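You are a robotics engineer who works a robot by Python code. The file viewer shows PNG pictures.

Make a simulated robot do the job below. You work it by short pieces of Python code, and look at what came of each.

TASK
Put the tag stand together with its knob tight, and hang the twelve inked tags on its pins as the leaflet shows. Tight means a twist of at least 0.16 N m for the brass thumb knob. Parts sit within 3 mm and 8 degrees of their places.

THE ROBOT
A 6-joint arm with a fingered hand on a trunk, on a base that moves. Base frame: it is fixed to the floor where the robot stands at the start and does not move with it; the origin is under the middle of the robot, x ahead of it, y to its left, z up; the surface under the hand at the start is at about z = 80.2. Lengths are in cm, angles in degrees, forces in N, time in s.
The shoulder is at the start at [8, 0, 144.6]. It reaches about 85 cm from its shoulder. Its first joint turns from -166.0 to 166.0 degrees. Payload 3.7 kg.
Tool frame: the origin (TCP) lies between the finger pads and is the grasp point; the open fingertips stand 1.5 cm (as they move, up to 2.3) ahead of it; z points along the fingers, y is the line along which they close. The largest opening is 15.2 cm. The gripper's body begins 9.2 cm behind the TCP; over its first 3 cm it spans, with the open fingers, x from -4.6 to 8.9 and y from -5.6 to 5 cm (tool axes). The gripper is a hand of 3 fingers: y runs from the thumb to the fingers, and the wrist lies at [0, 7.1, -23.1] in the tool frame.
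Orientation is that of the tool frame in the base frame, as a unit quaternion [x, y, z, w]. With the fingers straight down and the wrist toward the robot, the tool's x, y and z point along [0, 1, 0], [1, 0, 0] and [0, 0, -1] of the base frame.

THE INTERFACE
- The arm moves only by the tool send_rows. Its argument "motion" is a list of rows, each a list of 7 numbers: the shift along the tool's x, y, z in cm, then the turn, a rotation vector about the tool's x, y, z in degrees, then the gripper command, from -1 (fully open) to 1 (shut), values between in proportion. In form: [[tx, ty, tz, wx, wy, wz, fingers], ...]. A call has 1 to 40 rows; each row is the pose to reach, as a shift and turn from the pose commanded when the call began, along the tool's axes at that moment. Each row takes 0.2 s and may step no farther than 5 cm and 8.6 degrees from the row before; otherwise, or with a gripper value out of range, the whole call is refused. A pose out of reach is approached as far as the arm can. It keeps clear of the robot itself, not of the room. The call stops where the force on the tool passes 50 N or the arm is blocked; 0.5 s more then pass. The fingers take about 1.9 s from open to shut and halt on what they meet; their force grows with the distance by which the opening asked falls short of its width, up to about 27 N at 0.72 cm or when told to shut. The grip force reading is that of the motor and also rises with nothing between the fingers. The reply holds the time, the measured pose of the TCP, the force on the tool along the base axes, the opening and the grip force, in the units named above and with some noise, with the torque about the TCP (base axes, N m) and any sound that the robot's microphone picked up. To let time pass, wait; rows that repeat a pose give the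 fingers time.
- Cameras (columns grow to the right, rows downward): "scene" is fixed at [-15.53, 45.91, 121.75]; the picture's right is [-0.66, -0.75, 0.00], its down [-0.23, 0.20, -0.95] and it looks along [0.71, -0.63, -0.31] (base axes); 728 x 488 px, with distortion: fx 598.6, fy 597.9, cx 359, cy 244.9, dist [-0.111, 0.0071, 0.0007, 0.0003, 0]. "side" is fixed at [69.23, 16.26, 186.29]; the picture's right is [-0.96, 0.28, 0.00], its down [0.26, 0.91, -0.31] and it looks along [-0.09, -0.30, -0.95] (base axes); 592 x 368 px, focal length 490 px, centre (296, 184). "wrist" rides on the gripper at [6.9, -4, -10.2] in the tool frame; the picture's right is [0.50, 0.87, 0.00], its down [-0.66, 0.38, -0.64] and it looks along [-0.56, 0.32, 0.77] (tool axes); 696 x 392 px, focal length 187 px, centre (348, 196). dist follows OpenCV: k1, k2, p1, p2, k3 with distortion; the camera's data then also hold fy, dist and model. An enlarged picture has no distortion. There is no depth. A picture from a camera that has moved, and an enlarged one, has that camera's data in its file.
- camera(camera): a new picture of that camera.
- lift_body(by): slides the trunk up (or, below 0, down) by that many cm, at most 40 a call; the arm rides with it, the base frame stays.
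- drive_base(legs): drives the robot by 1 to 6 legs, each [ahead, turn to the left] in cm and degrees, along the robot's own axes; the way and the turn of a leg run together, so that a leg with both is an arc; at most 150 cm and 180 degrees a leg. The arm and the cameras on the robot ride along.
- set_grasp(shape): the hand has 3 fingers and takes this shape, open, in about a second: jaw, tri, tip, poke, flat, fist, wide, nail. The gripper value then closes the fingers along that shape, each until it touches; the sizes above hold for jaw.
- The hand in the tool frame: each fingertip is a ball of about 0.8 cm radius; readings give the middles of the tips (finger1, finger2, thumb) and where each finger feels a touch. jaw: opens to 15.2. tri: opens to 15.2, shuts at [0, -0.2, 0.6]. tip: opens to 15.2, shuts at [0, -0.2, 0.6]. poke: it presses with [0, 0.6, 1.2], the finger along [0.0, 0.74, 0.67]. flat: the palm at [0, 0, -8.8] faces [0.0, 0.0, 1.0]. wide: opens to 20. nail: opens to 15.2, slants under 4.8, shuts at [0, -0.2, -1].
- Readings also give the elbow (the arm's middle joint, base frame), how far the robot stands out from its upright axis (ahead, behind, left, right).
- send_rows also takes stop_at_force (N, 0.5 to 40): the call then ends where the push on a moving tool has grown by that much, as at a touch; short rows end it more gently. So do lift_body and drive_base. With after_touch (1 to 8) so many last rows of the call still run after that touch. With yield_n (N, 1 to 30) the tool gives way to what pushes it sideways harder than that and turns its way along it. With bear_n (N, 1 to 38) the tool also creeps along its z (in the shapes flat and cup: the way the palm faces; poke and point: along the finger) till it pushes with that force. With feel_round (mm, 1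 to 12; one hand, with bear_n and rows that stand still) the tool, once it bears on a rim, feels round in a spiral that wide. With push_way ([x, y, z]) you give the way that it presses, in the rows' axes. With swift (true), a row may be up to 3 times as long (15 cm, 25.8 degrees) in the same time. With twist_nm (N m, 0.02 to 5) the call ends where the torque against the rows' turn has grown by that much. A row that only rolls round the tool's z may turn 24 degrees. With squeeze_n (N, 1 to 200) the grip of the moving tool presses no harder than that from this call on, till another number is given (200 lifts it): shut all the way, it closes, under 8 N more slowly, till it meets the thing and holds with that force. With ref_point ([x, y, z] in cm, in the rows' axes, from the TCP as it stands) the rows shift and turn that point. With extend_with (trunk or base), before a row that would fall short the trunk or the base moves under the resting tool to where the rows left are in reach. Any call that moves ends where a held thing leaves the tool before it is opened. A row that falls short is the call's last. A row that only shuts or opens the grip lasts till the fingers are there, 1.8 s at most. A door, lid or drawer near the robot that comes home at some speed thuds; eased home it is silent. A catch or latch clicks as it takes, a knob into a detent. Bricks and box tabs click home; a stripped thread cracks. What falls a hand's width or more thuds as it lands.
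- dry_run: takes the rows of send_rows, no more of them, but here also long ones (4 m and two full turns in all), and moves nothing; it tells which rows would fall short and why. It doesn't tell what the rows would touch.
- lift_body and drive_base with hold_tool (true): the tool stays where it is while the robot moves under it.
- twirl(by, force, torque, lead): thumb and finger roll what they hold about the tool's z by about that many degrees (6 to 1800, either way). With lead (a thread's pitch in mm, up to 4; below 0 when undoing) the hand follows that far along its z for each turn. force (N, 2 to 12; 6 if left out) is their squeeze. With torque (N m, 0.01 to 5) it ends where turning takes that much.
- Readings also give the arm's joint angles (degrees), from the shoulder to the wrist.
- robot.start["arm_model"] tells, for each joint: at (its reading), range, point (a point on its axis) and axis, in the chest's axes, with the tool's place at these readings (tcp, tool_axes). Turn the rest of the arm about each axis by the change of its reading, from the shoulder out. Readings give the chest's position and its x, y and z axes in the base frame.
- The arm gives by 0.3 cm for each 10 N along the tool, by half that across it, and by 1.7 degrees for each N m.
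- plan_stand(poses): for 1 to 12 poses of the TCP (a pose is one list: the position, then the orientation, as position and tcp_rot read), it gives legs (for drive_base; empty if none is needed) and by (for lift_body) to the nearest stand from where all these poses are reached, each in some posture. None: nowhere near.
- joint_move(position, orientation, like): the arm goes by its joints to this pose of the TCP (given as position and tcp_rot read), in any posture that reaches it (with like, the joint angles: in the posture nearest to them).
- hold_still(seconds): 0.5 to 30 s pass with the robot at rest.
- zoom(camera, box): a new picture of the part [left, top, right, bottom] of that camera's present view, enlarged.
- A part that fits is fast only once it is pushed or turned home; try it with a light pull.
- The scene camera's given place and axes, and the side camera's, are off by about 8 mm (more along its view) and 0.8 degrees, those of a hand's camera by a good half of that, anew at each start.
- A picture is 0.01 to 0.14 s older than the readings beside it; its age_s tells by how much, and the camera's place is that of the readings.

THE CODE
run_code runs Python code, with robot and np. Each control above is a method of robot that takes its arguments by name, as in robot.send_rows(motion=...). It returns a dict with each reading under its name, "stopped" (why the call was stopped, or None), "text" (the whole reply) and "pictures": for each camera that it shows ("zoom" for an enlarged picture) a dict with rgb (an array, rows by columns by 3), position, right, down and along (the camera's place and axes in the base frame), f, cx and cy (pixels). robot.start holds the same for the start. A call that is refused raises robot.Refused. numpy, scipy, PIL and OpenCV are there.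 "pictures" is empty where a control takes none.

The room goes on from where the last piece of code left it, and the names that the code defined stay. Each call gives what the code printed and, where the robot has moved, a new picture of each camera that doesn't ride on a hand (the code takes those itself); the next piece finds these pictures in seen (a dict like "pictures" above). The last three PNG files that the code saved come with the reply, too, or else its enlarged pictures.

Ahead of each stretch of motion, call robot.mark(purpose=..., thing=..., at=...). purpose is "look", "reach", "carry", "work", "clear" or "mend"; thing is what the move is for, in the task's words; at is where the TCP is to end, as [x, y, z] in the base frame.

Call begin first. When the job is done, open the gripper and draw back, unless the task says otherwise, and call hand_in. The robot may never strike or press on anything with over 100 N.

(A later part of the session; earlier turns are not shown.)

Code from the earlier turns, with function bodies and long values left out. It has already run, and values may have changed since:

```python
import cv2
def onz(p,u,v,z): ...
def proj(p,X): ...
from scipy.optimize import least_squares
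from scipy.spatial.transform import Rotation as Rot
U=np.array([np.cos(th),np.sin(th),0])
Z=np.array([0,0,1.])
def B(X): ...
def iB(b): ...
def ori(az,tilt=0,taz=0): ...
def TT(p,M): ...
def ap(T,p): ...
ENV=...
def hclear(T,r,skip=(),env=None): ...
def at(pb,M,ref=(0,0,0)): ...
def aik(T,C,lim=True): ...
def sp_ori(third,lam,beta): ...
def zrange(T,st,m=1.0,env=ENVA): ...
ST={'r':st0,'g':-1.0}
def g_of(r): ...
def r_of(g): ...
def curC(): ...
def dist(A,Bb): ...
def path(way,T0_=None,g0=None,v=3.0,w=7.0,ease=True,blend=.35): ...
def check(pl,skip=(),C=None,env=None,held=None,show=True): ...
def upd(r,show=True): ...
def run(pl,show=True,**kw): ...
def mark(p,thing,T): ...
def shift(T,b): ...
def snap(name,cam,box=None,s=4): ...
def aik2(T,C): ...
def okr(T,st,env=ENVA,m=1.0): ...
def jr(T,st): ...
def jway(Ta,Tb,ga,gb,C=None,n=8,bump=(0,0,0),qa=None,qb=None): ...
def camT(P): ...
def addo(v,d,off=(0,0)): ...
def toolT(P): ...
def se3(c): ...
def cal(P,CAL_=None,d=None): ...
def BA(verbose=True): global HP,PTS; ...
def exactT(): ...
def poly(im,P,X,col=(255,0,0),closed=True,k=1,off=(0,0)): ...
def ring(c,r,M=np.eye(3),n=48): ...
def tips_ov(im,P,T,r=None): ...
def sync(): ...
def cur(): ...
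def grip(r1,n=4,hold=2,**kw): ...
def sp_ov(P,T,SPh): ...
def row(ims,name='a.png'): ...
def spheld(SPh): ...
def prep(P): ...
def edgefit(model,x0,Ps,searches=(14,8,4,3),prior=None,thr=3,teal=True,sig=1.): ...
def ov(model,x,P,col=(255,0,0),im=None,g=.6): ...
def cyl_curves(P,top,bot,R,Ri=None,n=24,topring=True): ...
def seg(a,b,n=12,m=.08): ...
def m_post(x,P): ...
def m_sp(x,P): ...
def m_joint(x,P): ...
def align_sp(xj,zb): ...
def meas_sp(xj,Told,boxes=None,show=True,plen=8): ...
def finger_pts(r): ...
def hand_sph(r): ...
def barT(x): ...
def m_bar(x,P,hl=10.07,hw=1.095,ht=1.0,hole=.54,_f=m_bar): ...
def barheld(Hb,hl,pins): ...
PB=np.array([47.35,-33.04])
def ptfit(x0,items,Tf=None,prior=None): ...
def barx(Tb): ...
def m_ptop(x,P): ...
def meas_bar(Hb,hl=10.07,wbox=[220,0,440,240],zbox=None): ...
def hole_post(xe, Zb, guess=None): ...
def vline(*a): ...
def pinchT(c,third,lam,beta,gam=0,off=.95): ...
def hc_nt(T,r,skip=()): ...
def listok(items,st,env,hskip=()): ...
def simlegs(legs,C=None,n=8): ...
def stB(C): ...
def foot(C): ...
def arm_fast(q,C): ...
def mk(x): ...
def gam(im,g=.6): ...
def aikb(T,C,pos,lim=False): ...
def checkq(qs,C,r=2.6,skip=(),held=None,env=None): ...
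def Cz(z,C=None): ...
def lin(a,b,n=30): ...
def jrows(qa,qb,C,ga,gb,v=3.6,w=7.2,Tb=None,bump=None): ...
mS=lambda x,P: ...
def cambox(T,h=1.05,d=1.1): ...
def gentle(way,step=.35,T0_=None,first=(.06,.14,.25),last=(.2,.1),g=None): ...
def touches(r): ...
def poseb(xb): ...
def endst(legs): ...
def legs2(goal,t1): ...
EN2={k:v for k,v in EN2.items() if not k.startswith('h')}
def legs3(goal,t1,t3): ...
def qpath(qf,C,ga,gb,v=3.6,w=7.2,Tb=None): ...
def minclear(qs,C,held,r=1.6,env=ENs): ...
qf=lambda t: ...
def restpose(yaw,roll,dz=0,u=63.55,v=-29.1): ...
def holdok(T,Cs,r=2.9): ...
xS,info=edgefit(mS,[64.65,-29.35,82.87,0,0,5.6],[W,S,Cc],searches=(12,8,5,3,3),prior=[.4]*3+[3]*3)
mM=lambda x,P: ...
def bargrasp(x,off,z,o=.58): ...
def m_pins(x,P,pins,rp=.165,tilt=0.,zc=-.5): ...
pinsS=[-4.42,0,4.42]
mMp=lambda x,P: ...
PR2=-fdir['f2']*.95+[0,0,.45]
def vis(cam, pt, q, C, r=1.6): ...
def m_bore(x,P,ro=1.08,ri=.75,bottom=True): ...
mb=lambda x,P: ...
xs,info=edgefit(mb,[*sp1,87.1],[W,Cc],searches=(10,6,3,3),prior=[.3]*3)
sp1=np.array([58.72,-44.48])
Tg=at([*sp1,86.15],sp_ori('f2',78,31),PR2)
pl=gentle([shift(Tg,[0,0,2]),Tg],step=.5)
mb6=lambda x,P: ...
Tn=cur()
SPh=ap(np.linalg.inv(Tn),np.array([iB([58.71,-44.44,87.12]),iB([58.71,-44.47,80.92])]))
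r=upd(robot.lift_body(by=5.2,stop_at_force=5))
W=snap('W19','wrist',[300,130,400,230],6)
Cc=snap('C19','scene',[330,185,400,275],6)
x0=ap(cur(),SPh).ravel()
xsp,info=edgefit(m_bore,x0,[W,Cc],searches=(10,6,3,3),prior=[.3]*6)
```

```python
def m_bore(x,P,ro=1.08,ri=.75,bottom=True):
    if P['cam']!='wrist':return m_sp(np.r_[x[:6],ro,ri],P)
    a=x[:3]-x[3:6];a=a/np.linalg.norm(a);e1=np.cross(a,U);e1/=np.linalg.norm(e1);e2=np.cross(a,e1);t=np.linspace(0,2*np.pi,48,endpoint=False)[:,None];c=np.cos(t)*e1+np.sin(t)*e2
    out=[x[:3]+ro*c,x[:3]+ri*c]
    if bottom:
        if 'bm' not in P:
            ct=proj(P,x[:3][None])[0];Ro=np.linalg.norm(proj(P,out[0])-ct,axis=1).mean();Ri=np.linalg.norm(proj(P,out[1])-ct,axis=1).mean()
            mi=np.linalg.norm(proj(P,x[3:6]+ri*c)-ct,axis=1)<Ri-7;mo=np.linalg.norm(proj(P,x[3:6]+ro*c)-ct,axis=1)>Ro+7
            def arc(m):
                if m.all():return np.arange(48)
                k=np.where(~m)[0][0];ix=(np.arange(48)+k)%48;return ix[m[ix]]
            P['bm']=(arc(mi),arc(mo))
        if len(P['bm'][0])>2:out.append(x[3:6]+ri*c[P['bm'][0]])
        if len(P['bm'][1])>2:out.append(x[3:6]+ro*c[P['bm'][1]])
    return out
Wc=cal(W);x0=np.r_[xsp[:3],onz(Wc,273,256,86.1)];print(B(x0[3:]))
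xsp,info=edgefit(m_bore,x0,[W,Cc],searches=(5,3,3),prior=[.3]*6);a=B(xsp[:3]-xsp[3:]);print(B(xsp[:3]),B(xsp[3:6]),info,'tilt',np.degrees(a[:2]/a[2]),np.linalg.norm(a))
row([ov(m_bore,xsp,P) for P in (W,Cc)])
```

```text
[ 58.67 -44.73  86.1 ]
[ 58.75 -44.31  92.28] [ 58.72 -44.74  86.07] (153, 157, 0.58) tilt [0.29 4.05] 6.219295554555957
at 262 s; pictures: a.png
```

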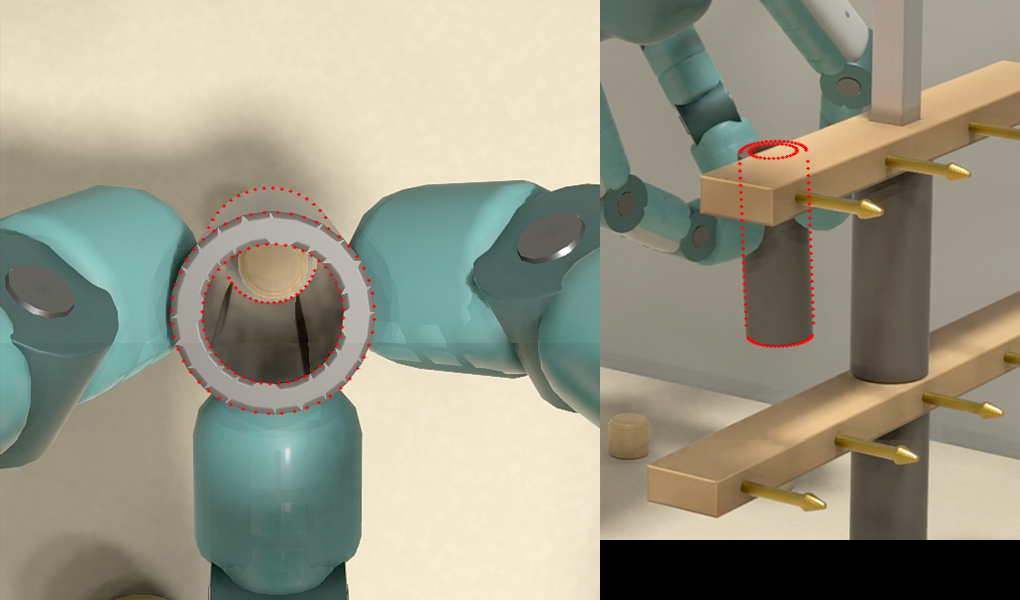

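```python
SPh=ap(np.linalg.inv(cur()),xsp.reshape(2,3));HP=spheld(SPh);ENV.pop('sp1',None)
def posesp(pb,lam):
    M=sp_ori('f2',lam,28);a=M@(SPh[0]-SPh[1]);Rm=Rot.align_vectors([Z],[a/np.linalg.norm(a)])[0].as_matrix();return at(pb,Rm@M,SPh[1])
PBn=np.array([47.29,-32.96])
T3=posesp([*PBn,106.3],45)
pl=path([(posesp([58,-42,95],70),None),(posesp([54,-37.5,106.6],55),None),(T3,None)],v=2.8);o,bad=check(pl,held=HP)
check([(posesp([*PBn,z],45),g_of(r_)) for z in (104,100,97.2) for r_ in(1.8,3.)],skip=('post',))
if not bad and o[0][0]>.7:
    r=run(pl);print(r['fingertips'])
    W=snap('W20','wrist',[310,140,380,210],6);Cc=snap('C20','scene',[355,105,410,200],6)
    x0=ap(cur(),SPh).ravel()
    xsp,info=edgefit(m_bore,x0,[W,Cc],searches=(6,4,3),prior=[.3]*6);a=B(xsp[:3]-xsp[3:]);print(B(x0[3:]),B(xsp[:3]),B(xsp[3:6]),info,'tilt',np.degrees(a[:2]/a[2]))
    row([cv2.resize(ov(m_ptop,[*PBn,0],W,(0,0,255),ov(m_bore,xsp,W)),None,fx=2,fy=2),ov(m_ptop,[*PBn,0],Cc,(0,0,255),ov(m_bore,xsp,Cc))])
```

```text
rows 13 unreach [] clear [(0.98, 'post', 'held', 12), (4.23, 'post', 'f2', 12), (5.27, 'barM', 'f1', 0), (6.08, 'post', 'f1', 9), (6.31, 'post', 'fore', 0)]
  qmin [  13.   27.   44.  -59. -103. -157.] qmax [  23.   34.  102.  -45.  -41. -137.] maxstep [ 1.  2. 10.  7.  7.  7.]
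rows 6 unreach [] clear [(2.18, 'barM', 'f2', 5), (3.52, 'spP', 'f2', 5), (3.7, 'pM2', 'f2', 5), (12.8, 'column', 'arm', 4), (16.58, 'post', 'fore', 4)]
  qmin [  13.   21.   90.  -58. -101. -152.] qmax [  13.   25.   99.  -56.  -93. -141.] maxstep [0. 3. 5. 1. 4. 6.]
t 265.6 B [ 47.92 -32.39 111.59] F [ 0.46 -0.23 -0.7 ] open 2.55 gf 12.5 q [13.3, 26.8, 0.0, 101.3, -58.2, -102.8, -156.2] zc 145.92 ['touch: [[1.35, 0.37, 0.46], [-0.16, 0.2, 0.4], [0.22, -1.35, 0.51]]', "joints allow a turn about the tool's z of: [30.0, -20.0]", 'stops so far: 1']
[[1.51, 0.83, 0.47], [-0.86, 0.47, 0.07], [-0.05, -1.83, 0.51]]
[ 47.27 -32.97 106.33] [ 47.34 -32.98 112.61] [ 47.23 -33.05 106.3 ] (116, 120, 0.48) tilt [0.96 0.57]
at 266 s; pictures: scene, side, a.png
```

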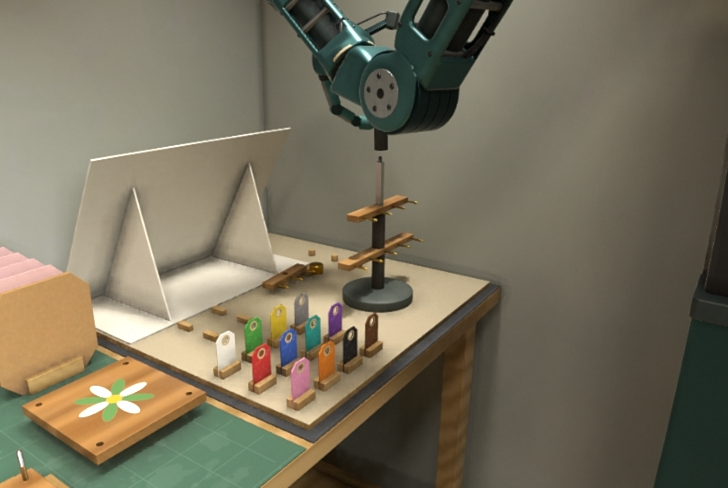

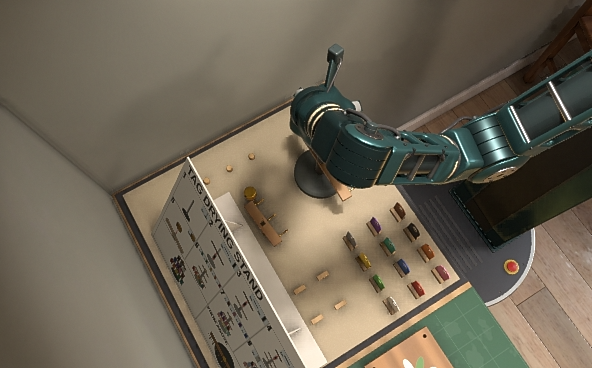

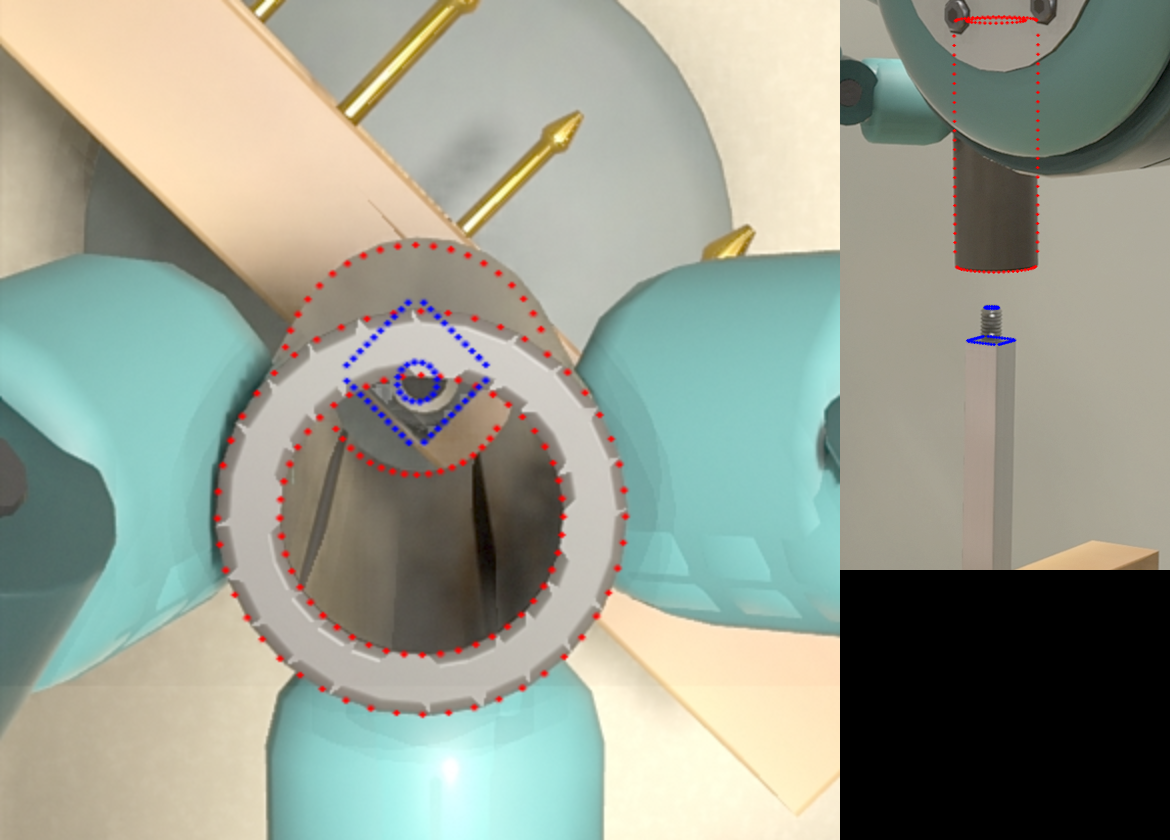

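```python
def alignD(xsp,tgt):
    a=xsp[:3]-xsp[3:6];Rm=Rot.align_vectors([Z],[a/np.linalg.norm(a)])[0].as_matrix();return TT(iB(tgt)-Rm@xsp[3:6],Rm)
Tn=cur();SPh=ap(np.linalg.inv(Tn),xsp.reshape(2,3))
Ta=alignD(xsp,[47.275,-32.985,105.7])@Tn;Tb_=alignD(xsp,[47.275,-32.985,104.65])@Tn
r=run(gentle([Ta,Tb_],step=.4),stop_at_force=3)
def look_bore():
    W=snap('Wb','wrist',[310,140,380,210],6);Cc=snap('Cb','scene',[355,115,410,200],6)
    x0=ap(cur(),SPh).ravel()
    xsp,info=edgefit(m_bore,x0,[W,Cc],searches=(5,3,3),prior=[.3]*6);a=B(xsp[:3]-xsp[3:]);print(B(x0[3:]),B(xsp[:3]),B(xsp[3:6]),info,'tilt',np.degrees(a[:2]/a[2]))
    row([cv2.resize(gam(W['rgb'],.7)[90:270,120:300],None,fx=4,fy=4,interpolation=cv2.INTER_CUBIC),cv2.resize(ov(m_ptop,[*PBn,0],W,(0,0,255),ov(m_bore,xsp,W))[90:270,120:300],None,fx=4,fy=4)])
    row([cv2.resize(ov(m_ptop,[*PBn,0],Cc,(0,0,255),ov(m_bore,xsp,Cc)),None,fx=2,fy=2)],'b.png');return xsp,W,Cc
xsp,W,Cc=look_bore()
```

```text
t 267.7 B [ 47.88 -32.46 109.84] F [-0.19  0.05  0.3 ] open 2.55 gf 12.3 q [13.6, 25.1, 0.0, 100.9, -56.9, -101.1, -153.4] zc 145.92 ['touch: [[1.28, 0.38, 0.46], [-0.22, 0.19, 0.45], [0.22, -1.35, 0.51]]', "joints allow a turn about the tool's z of: [30.0, -20.0]", 'stops so far: 1']
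[ 47.28 -33.11 104.73] [ 47.26 -33.06 111.03] [ 47.33 -33.1  104.71] (112, 116, 0.53) tilt [-0.68  0.32]
at 268 s; pictures: scene, side, a.png, b.png
```

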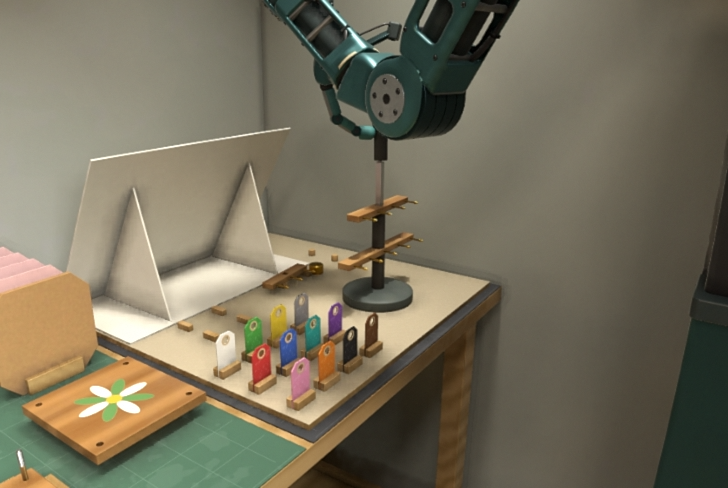

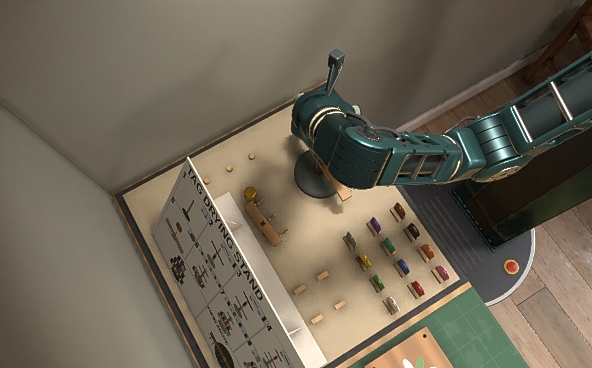

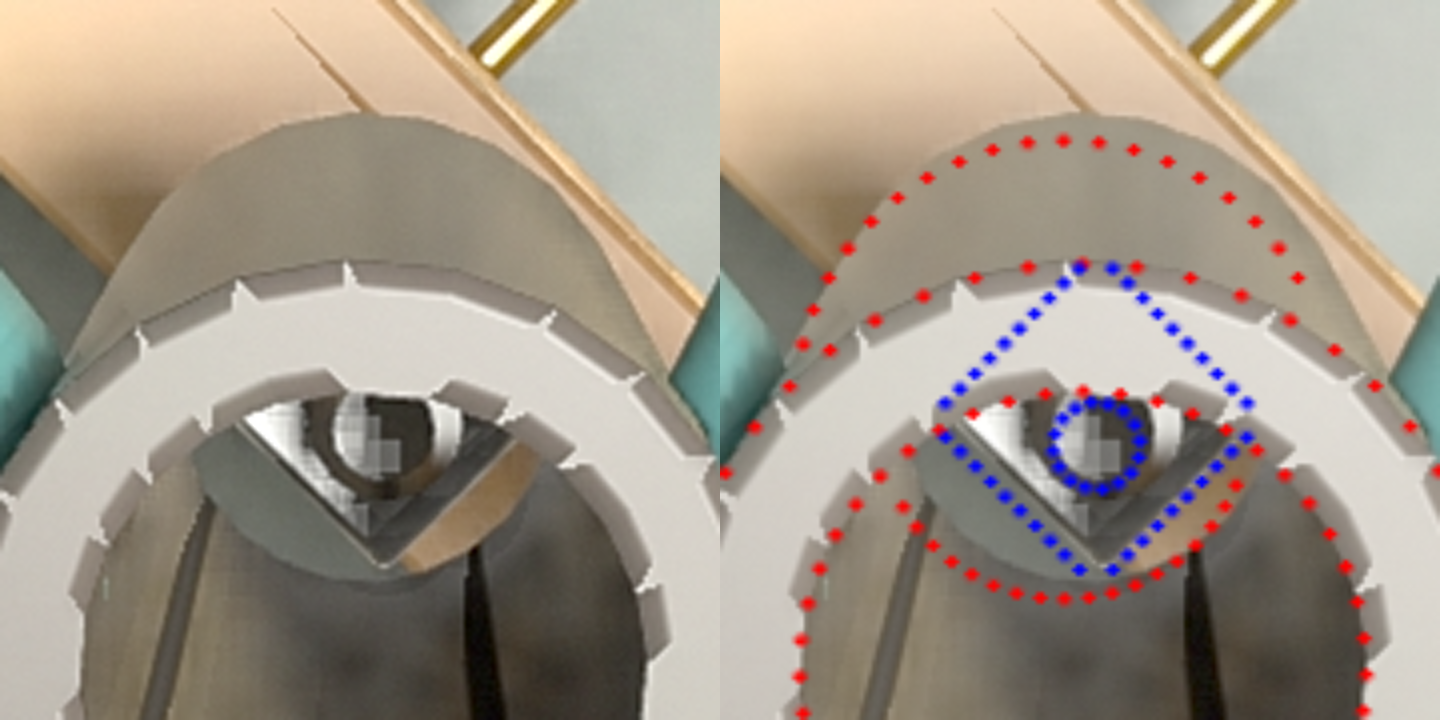

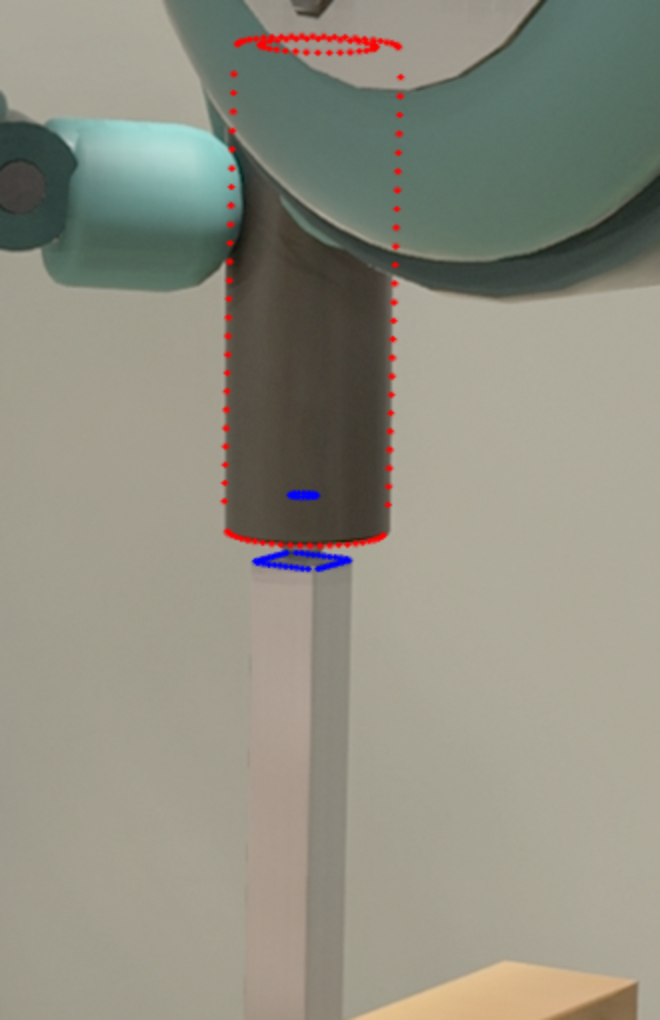

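```python
Wc=cal(W);px=lambda p:((p[0]+.5)/4-.5+120,(p[1]+.5)/4-.5+90)
def circ(pts,z,R=None):
    Q=np.array([B(onz(Wc,*px(p),z))[:2] for p in pts]);s=least_squares(lambda c:np.linalg.norm(Q-c[:2],axis=1)-(c[2] if R is None else R+0*c[2]),np.r_[47.3,-33.05,.8]);return s.x
print('inner',circ([(197,455),(230,520),(290,563),(365,582),(440,563),(505,515),(540,462)],104.73),circ([(197,455),(230,520),(290,563),(365,582),(440,563),(505,515),(540,462)],104.73,.76))
print('outer',circ([(183,186),(280,130),(370,114),(470,132),(560,182)],104.73,1.08))
print('stud',B(onz(Wc,*px((383,440)),105.21)),'corner',B(onz(Wc,*px((384,576)),104.34))-[.49,.49,0],'edges',B(onz(Wc,*px((240,420)),104.34)),B(onz(Wc,*px((517,440)),104.34)))
print('top',B(xsp[:3]),'cam',B(Wc['position']))
```

```text
inner [ 47.23 -33.07   0.73] [ 47.2 -33.1   0.8]
outer [ 47.17 -33.09   0.8 ]
stud [ 47.26 -32.96 105.21] corner [ 47.23 -32.97 104.34] edges [ 47.68 -33.35 104.34] [ 46.94 -32.49 104.34]
top [ 47.26 -33.06 111.03] cam [ 45.82 -34.5  122.79]
at 268 s; pictures: none, as the robot has not moved
```

```python
xsp=np.r_[xsp[:3],iB([47.19,-33.09,104.73])];Tn=cur();SPh=ap(np.linalg.inv(Tn),xsp.reshape(2,3))
Ta=alignD(xsp,[47.235,-32.985,104.62])@Tn
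r=run(path([(Ta,None)],v=.1));xsp,W,Cc=look_bore()
```

```text
t 268.6 B [ 47.91 -32.28 109.79] F [0.1  0.39 0.5 ] open 2.55 gf 12.1 q [13.6, 24.9, 0.0, 101.2, -56.5, -101.2, -153.1] zc 145.92 ['touch: [[1.27, 0.36, 0.5], [-0.11, 0.21, 0.44], [0.19, -1.38, 0.55]]', "joints allow a turn about the tool's z of: [30.0, -20.0]", 'stops so far: 1']
[ 47.16 -33.01 104.58] [ 47.18 -33.02 110.92] [ 47.17 -33.03 104.6 ] (101, 104, 0.6) tilt [0.09 0.08]
at 269 s; pictures: scene, side, a.png, b.png
```

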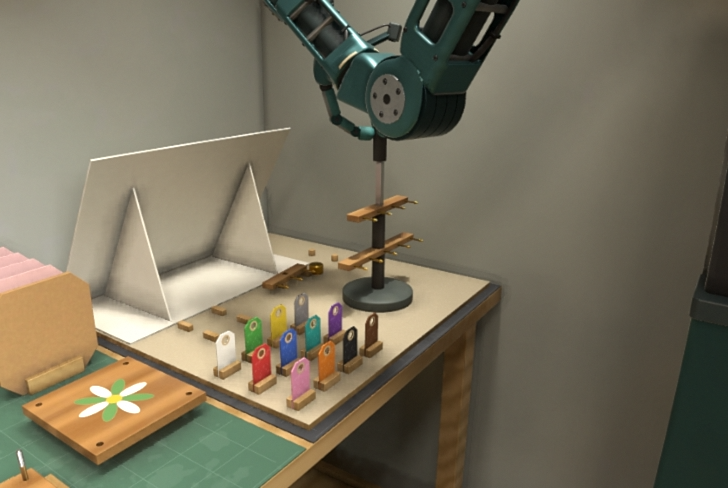

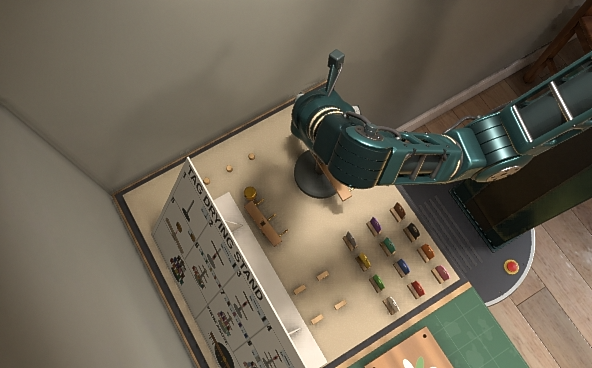

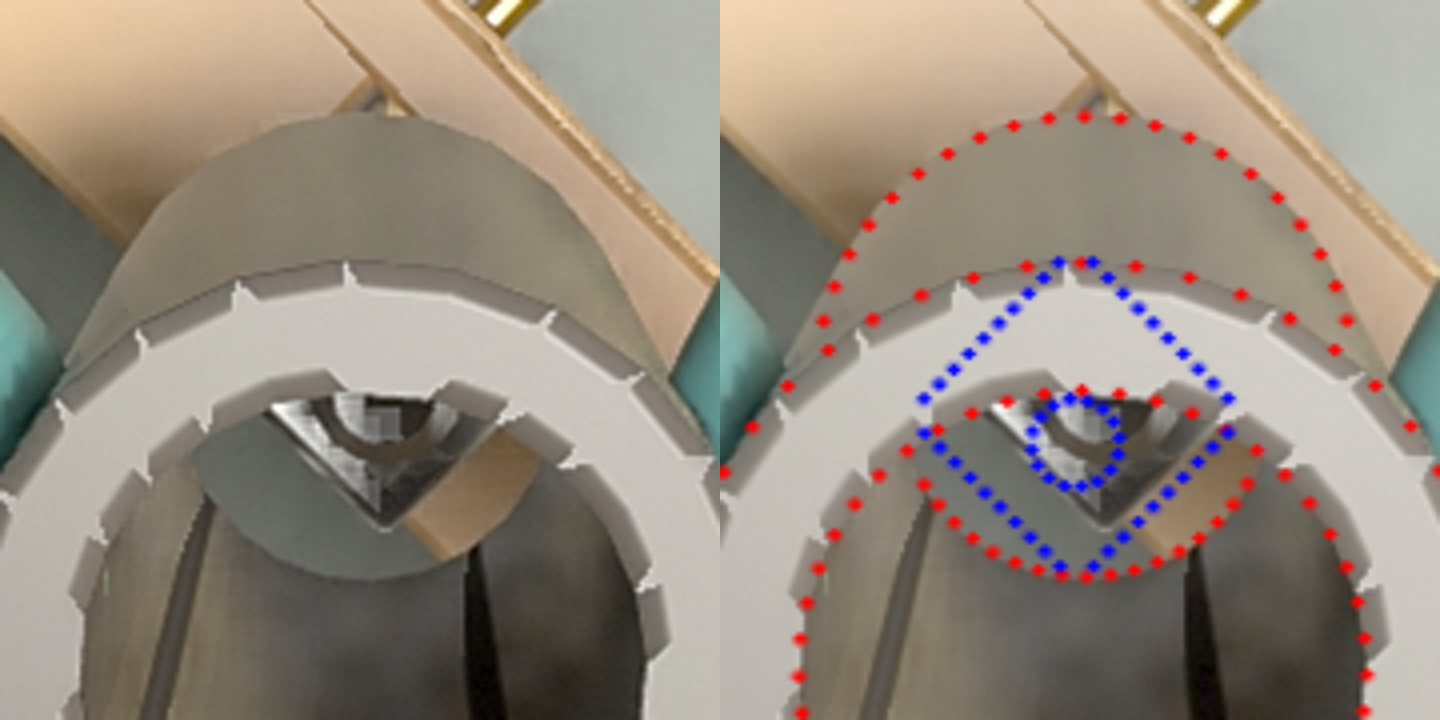

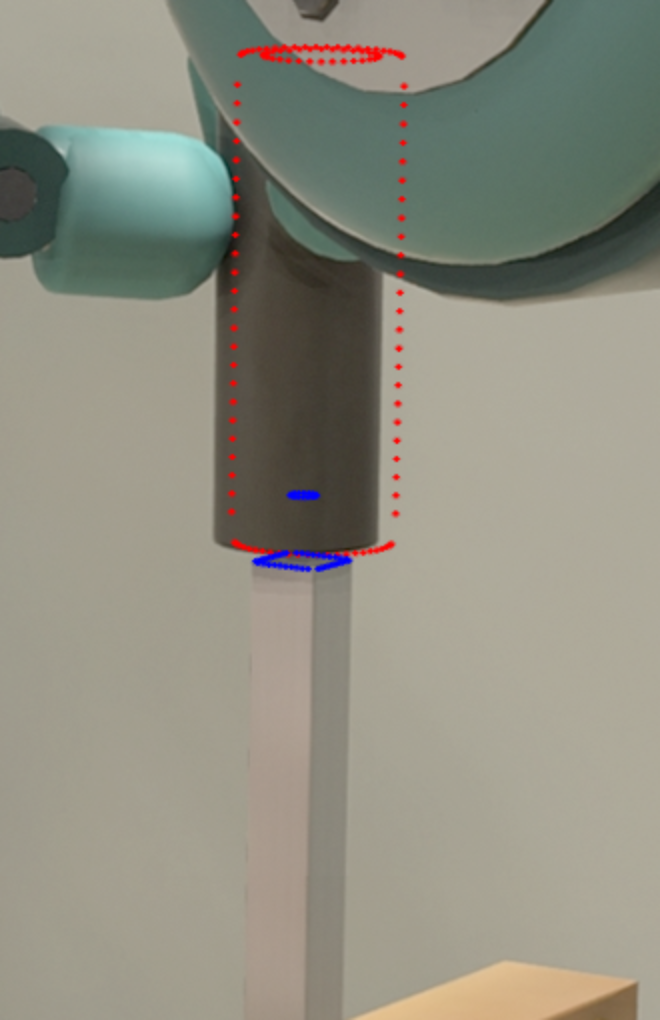

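```python
Tn=cur();g=ST['g']
pl=[(shift(Tn,[-.075,.015,-dz]),g) for dz in np.r_[0,.06,.16,.28,.42,.6,.85,np.arange(1.2,6.9,.47),7.1,7.3,7.45,7.6,7.72]]
r=run(pl,stop_at_force=3);print(B(ap(cur(),SPh[1])),r['fingertips'])
Cc=snap('Cb','scene',[340,140,420,230],6);row([gam(Cc['rgb'],.8)])
```

```text
t 274.0 B [ 47.92 -32.13 102.45] F [ 0.1  -1.17  2.2 ] open 2.45 gf 12.6 q [13.6, 20.3, 0.0, 91.7, -55.1, -93.3, -141.4] zc 145.92 ['touch: [[1.27, 0.4, 0.41], [-0.25, 0.21, 0.39], [0.23, -1.42, 0.5]]', "joints allow a turn about the tool's z of: [40.0, -30.0]", 'stops so far: 1', "stopped in row 25: the force on the tool changed by as much as was asked; the commanded pose now lies on the row's line, as far along as the tool got"]
[ 47.2  -32.98  97.32] [[1.51, 0.83, 0.47], [-0.86, 0.47, 0.07], [-0.05, -1.83, 0.51]]
at 274 s; pictures: scene, side, a.png
```

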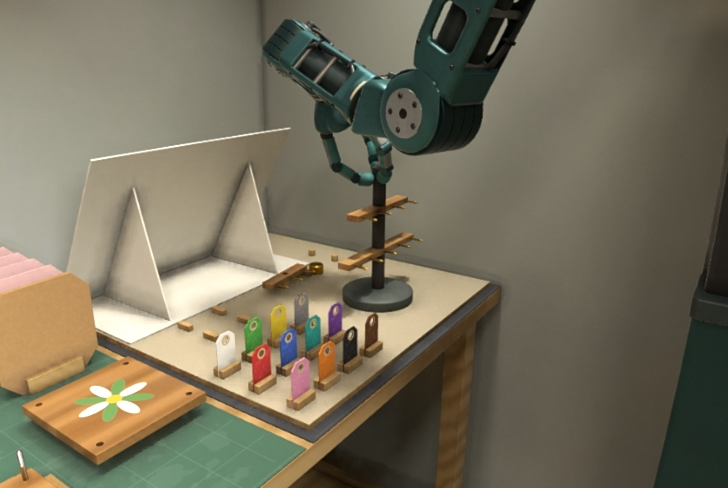

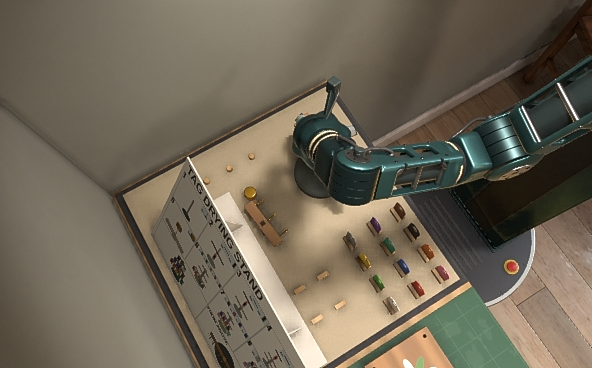

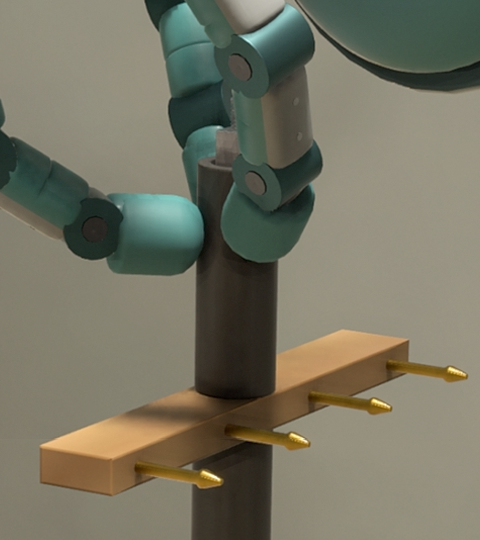

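```python
ENV['spP']=('c',[PB[0],PB[1]],1.1,82.8,103.45)
Tn=cur();C=curC()
Tg=bargrasp(xS,1.75,82.92,.55);print(hclear(Tg,3.2)[:6],zrange(Tg,stB(C),env=EN2))
dzT=8.5
wa=shift(Tn,[.3,.3,4.2]);wb=at([55.5,-30,105],ori(116,14,45));wc=shift(Tg,[-2.5,0,dzT+8]);wd=shift(Tg,[0,0,dzT+2.4])
pl=path([(wa,None),(wb,None),(wc,None),(wd,g_of(3.2))],g0=g_of(3.));o,bad=check(pl)
print([hclear(T,r_of(g))[0] for T,g in pl])
q=aik(wd,C);checkq([q]*6,[Cz(z) for z in np.linspace(C[2,3],C[2,3]-dzT,6)],3.2);print(aik(Tg,Cz(C[2,3]-dzT)))
```

```text
[(0.08, 'leafbase', 'th9'), (0.12, 'barS', 'f29'), (0.33, 'table', 'f19'), (0.66, 'restS2', 'f19'), (0.83, 'rib1', 'th5'), (2.9, 'restS1', 'th8')] (118, 141)
rows 11 unreach [] clear [(0.65, 'spP', 'th', 0), (0.81, 'post', 'f1', 2), (0.94, 'post', 'th', 0), (1.78, 'spP', 'f1', 2), (2.64, 'leaf', 'body', 10)]
  qmin [  13.   21.   55.  -55.  -98. -147.] qmax [  16.   36.   96.  -25.  -60. -135.] maxstep [1. 2. 8. 6. 6. 4.]
[(0.65, 'spP', 'th9'), (1.28, 'post', 'f19'), (0.81, 'post', 'f19'), (2.35, 'post', 'f19'), (4.18, 'spP', 'f18'), (5.7, 'spP', 'f16'), (6.77, 'leaf', 'th4'), (4.86, 'leaf', 'palm'), (3.29, 'leaf', 'palm'), (2.99, 'leaf', 'body'), (2.64, 'leaf', 'body')]
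6 clear [(0.94, 'barS', 'f2', 5), (1.41, 'rib1', 'th', 5), (2.11, 'restS2', 'f1', 5), (2.64, 'leaf', 'body', 0), (6.49, 'leaf', 'wrist', 5)] limits [] 
   q [  15.   36.   55.  -27.  -60. -135.] [  15.   36.   55.  -27.  -60. -135.]
[  14.99   36.75   47.29  -28.75  -53.94 -131.93]
at 274 s; pictures: none, as the robot has not moved
```

```python
dzT=6.6
wa=shift(Tn,[.2,.2,4.9]);wb=at([55.5,-30,105.5],ori(116,14,45));wc=shift(Tg,[-2.5,0,dzT+9]);wd=shift(Tg,[0,0,dzT+2.4])
pl=path([(wa,None),(wb,None),(wc,None),(wd,g_of(3.2))],g0=g_of(3.1));o,bad=check(pl);print(aik(Tg,Cz(C[2,3]-dzT)))
mark('clear','spacer',wa)
r=grip(3.1,n=4,hold=1)
mark('reach','short bar',Tg)
r=run(pl)
if not r['stopped']: r=upd(robot.lift_body(by=-dzT))
mSp=lambda x,P:mS(x,P)+m_pins(x,P,pinsS)
W=snap('W21','wrist',[250,60,450,280],3);Cc=snap('C21','scene',[240,220,360,320],6)
x,info=edgefit(mSp,xS,[W,Cc],searches=(8,5,3,3),prior=[.3]*3+[2]*3);print(x,info,B(cur()[:3,3]),B(Tg[:3,3]))
row([ov(mSp,x,W),ov(mSp,x,Cc)])
```

```text
rows 12 unreach [] clear [(0.76, 'spP', 'th', 0), (1.05, 'post', 'th', 0), (1.23, 'post', 'f1', 2), (2.02, 'spP', 'f2', 1), (2.39, 'spP', 'f1', 3)]
  qmin [  13.   21.   49.  -55.  -98. -149.] qmax [  16.   36.   97.  -25.  -55. -133.] maxstep [1. 2. 9. 6. 7. 4.]
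[  14.99   38.57   39.47  -31.15  -48.74 -128.09]
t 276.1 B [ 47.94 -32.13 102.4 ] F [ 0.2   0.36 -0.8 ] open 4.48 gf 0.1 q [13.6, 20.3, 0.0, 91.7, -55.1, -93.2, -141.4] zc 145.92 ['mean force: [0.08, -0.23, 0.66]', "joints allow a turn about the tool's z of: [40.0, -30.0]", 'stops so far: 1']
  tips [[2.71, 1.49, 0.63], [-2.72, 1.54, 0.55], [0.01, -3.07, 0.58]] r [3.09 3.13 3.07]
t 279.0 B [ 65.01 -27.34  92.  ] F [-0.16 -0.58 -0.6 ] open 4.66 gf 0.0 q [15.0, 37.0, 0.0, 48.1, -28.4, -54.9, -132.4] zc 145.92 ["joints allow a turn about the tool's z of: [30.0, -20.0]", 'stops so far: 1']
t 280.3 B [ 64.93 -27.32  85.37] F [ 0.11 -0.34  0.1 ] open 4.66 gf 0.0 q [15.0, 36.7, 0.0, 48.7, -28.3, -55.2, -132.5] zc 139.42 ['stops so far: 1']
[ 64.41 -29.26  82.96  -0.01  -1.03   6.31] (288, 323, 0.53) [ 64.9  -27.49  85.54] [ 64.79 -27.38  82.92]
at 280 s; pictures: scene, side, a.png
```

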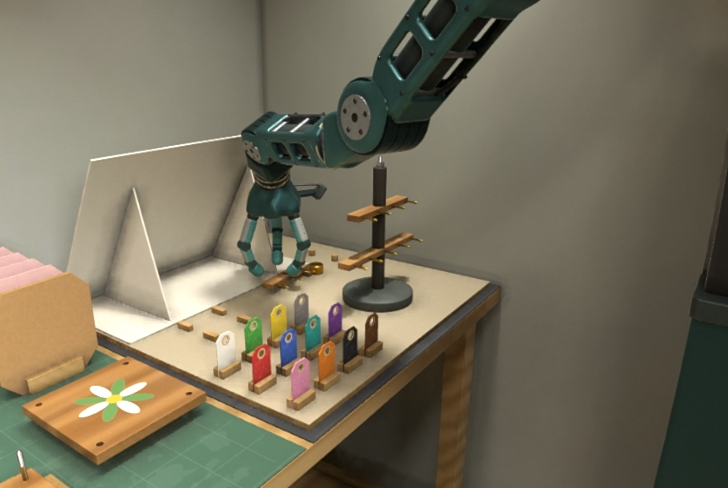

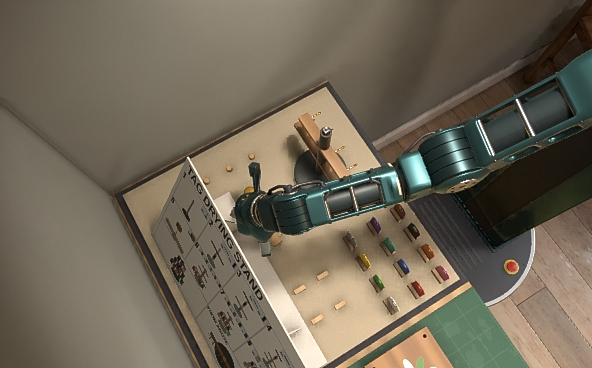

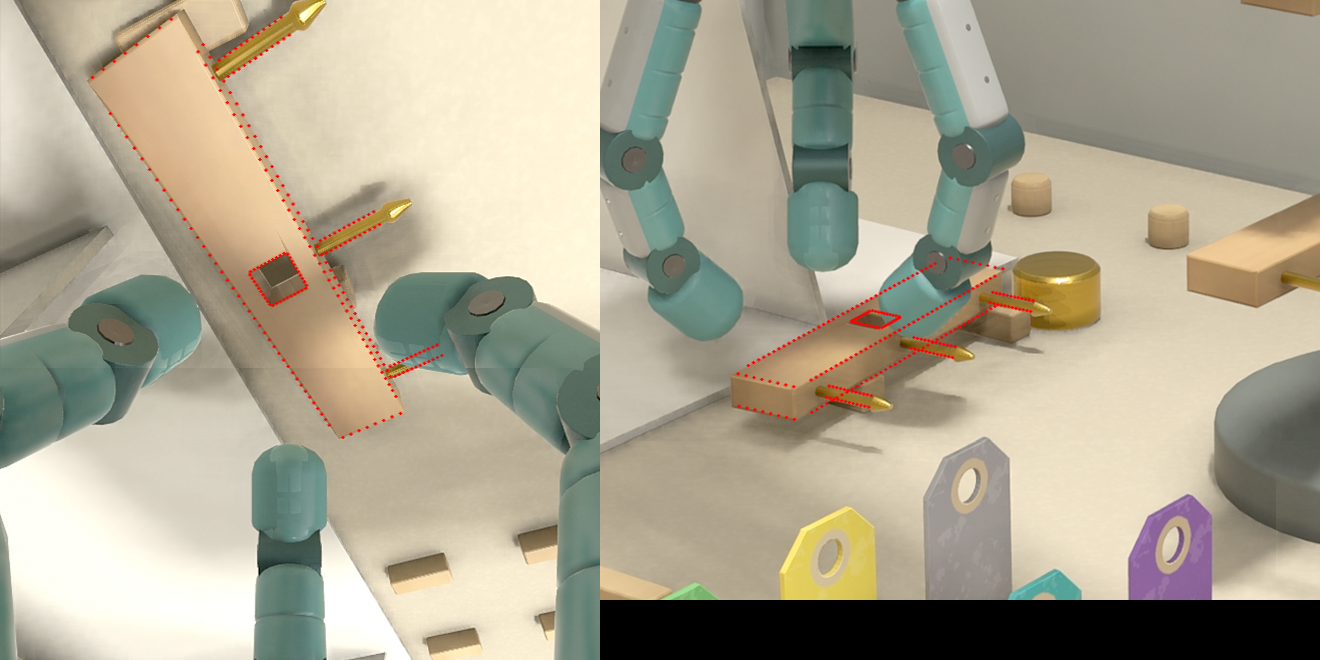

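```python
xS=np.array([64.43,-29.24,82.94,0,0,6.6]);Tg=bargrasp(xS,1.8,82.9,.55)
r=run(gentle([shift(Tg,[0,0,1.3]),Tg],step=.45),stop_at_force=2.5)
print(B(cur()[:3,3]),B(Tg[:3,3]))
if B(cur()[:3,3])[2]<83.2:
    r=grip(1.5,n=7,hold=3,squeeze_n=12);touches(r)
W=snap('W22','wrist',[240,40,440,260],3);Cc=snap('C22','scene',[240,220,360,320],6)
x,info=edgefit(mSp,xS,[W,Cc],searches=(10,8,5,3,3),prior=[.3]*3+[3]*3);print(x,info)
row([ov(mSp,x,W),ov(mSp,x,Cc)])
```

```text
t 282.6 B [ 64.88 -27.27  82.93] F [-0.69  0.5   2.6 ] open 4.68 gf 0.0 q [14.8, 38.6, 0.0, 39.4, -31.4, -48.7, -127.6] zc 139.43 ['touch: [-, -, [-0.49, -3.38, 1.52]]', "joints allow a turn about the tool's z of: [20.0, -20.0]", 'stops so far: 1']
[ 64.74 -27.18  82.88] [ 64.77 -27.39  82.9 ]
t 285.0 B [ 64.72 -27.29  82.81] F [-0.7   0.09  1.1 ] open 3.54 gf 8.7 q [14.9, 38.8, 0.0, 38.8, -31.4, -48.5, -127.5] zc 139.43 ['mean force: [-0.34, -0.12, 0.7]', 'touch: [[1.53, 0.98, 0.47], [-0.94, 1.13, 0.31], [0.63, -1.68, 0.4]]', "joints allow a turn about the tool's z of: [20.0, -20.0]", 'stops so far: 1']
  tips [[2.07, 1.29, 0.48], [-1.44, 0.84, 0.31], [0.04, -2.06, 0.3]] r [2.44 1.67 2.06]
touch world [[63.02, -27.36, 82.35], [64.9, -25.75, 82.51], [65.35, -28.94, 82.41]]
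[ 64.32 -29.2   82.98  -0.05  -2.48   8.11] (289, 303, 0.44)
at 285 s; pictures: scene, side, a.png
```

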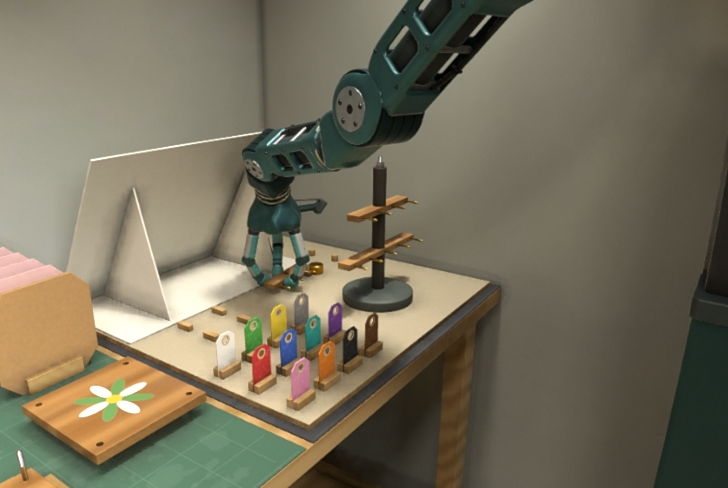

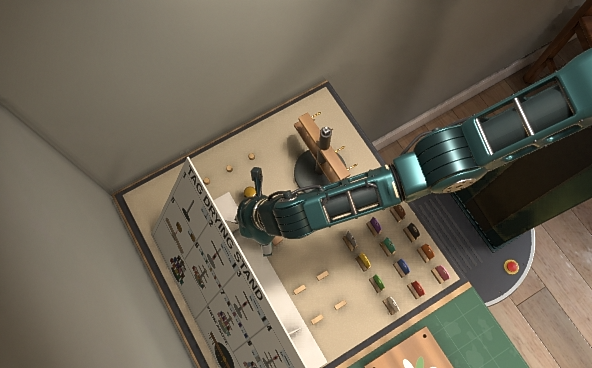

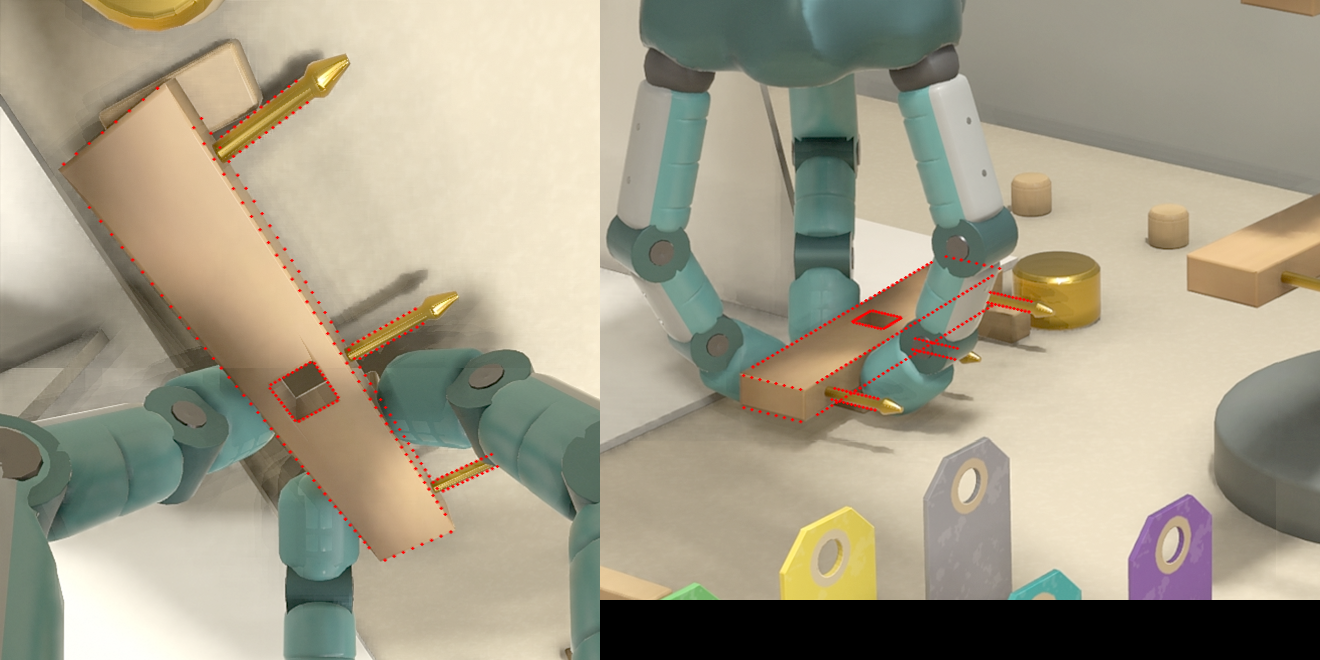

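```python
Hb0=np.linalg.inv(cur())@barT(x);Hb=Hb0
mark('carry','short bar',poseb([*PBn,104.4,0,0,0]))
r=upd(robot.lift_body(by=4.0,stop_at_force=5));print(r['fingertips'])
W=snap('W23','wrist',[240,40,440,260],3);Cc=snap('C23','scene',[240,205,360,305],6)
x0=barx(cur()@Hb0);x,info=edgefit(mSp,x0,[W,Cc],searches=(12,8,5,3,3),prior=[.3]*3+[4]*3);print(x0,x,info)
row([ov(mSp,x,W),ov(mSp,x,Cc)])
```

```text
t 288.1 B [ 64.91 -27.21  86.72] F [-0.69  0.5   0.6 ] open 3.52 gf 8.4 q [14.8, 38.7, 0.0, 39.5, -31.2, -49.0, -127.8] zc 143.02 ['touch: [[1.63, 0.94, 0.36], [-1.03, 1.12, 0.28], [0.58, -1.64, 0.51]]', 'stops so far: 1']
[[2.07, 1.29, 0.48], [-1.44, 0.84, 0.31], [0.04, -2.06, 0.3]]
[ 64.39 -29.18  87.03   0.02  -2.5    8.02] [ 64.41 -29.13  86.89   0.71  -2.64   8.12] (239, 270, 0.59)
at 288 s; pictures: scene, side, a.png
```

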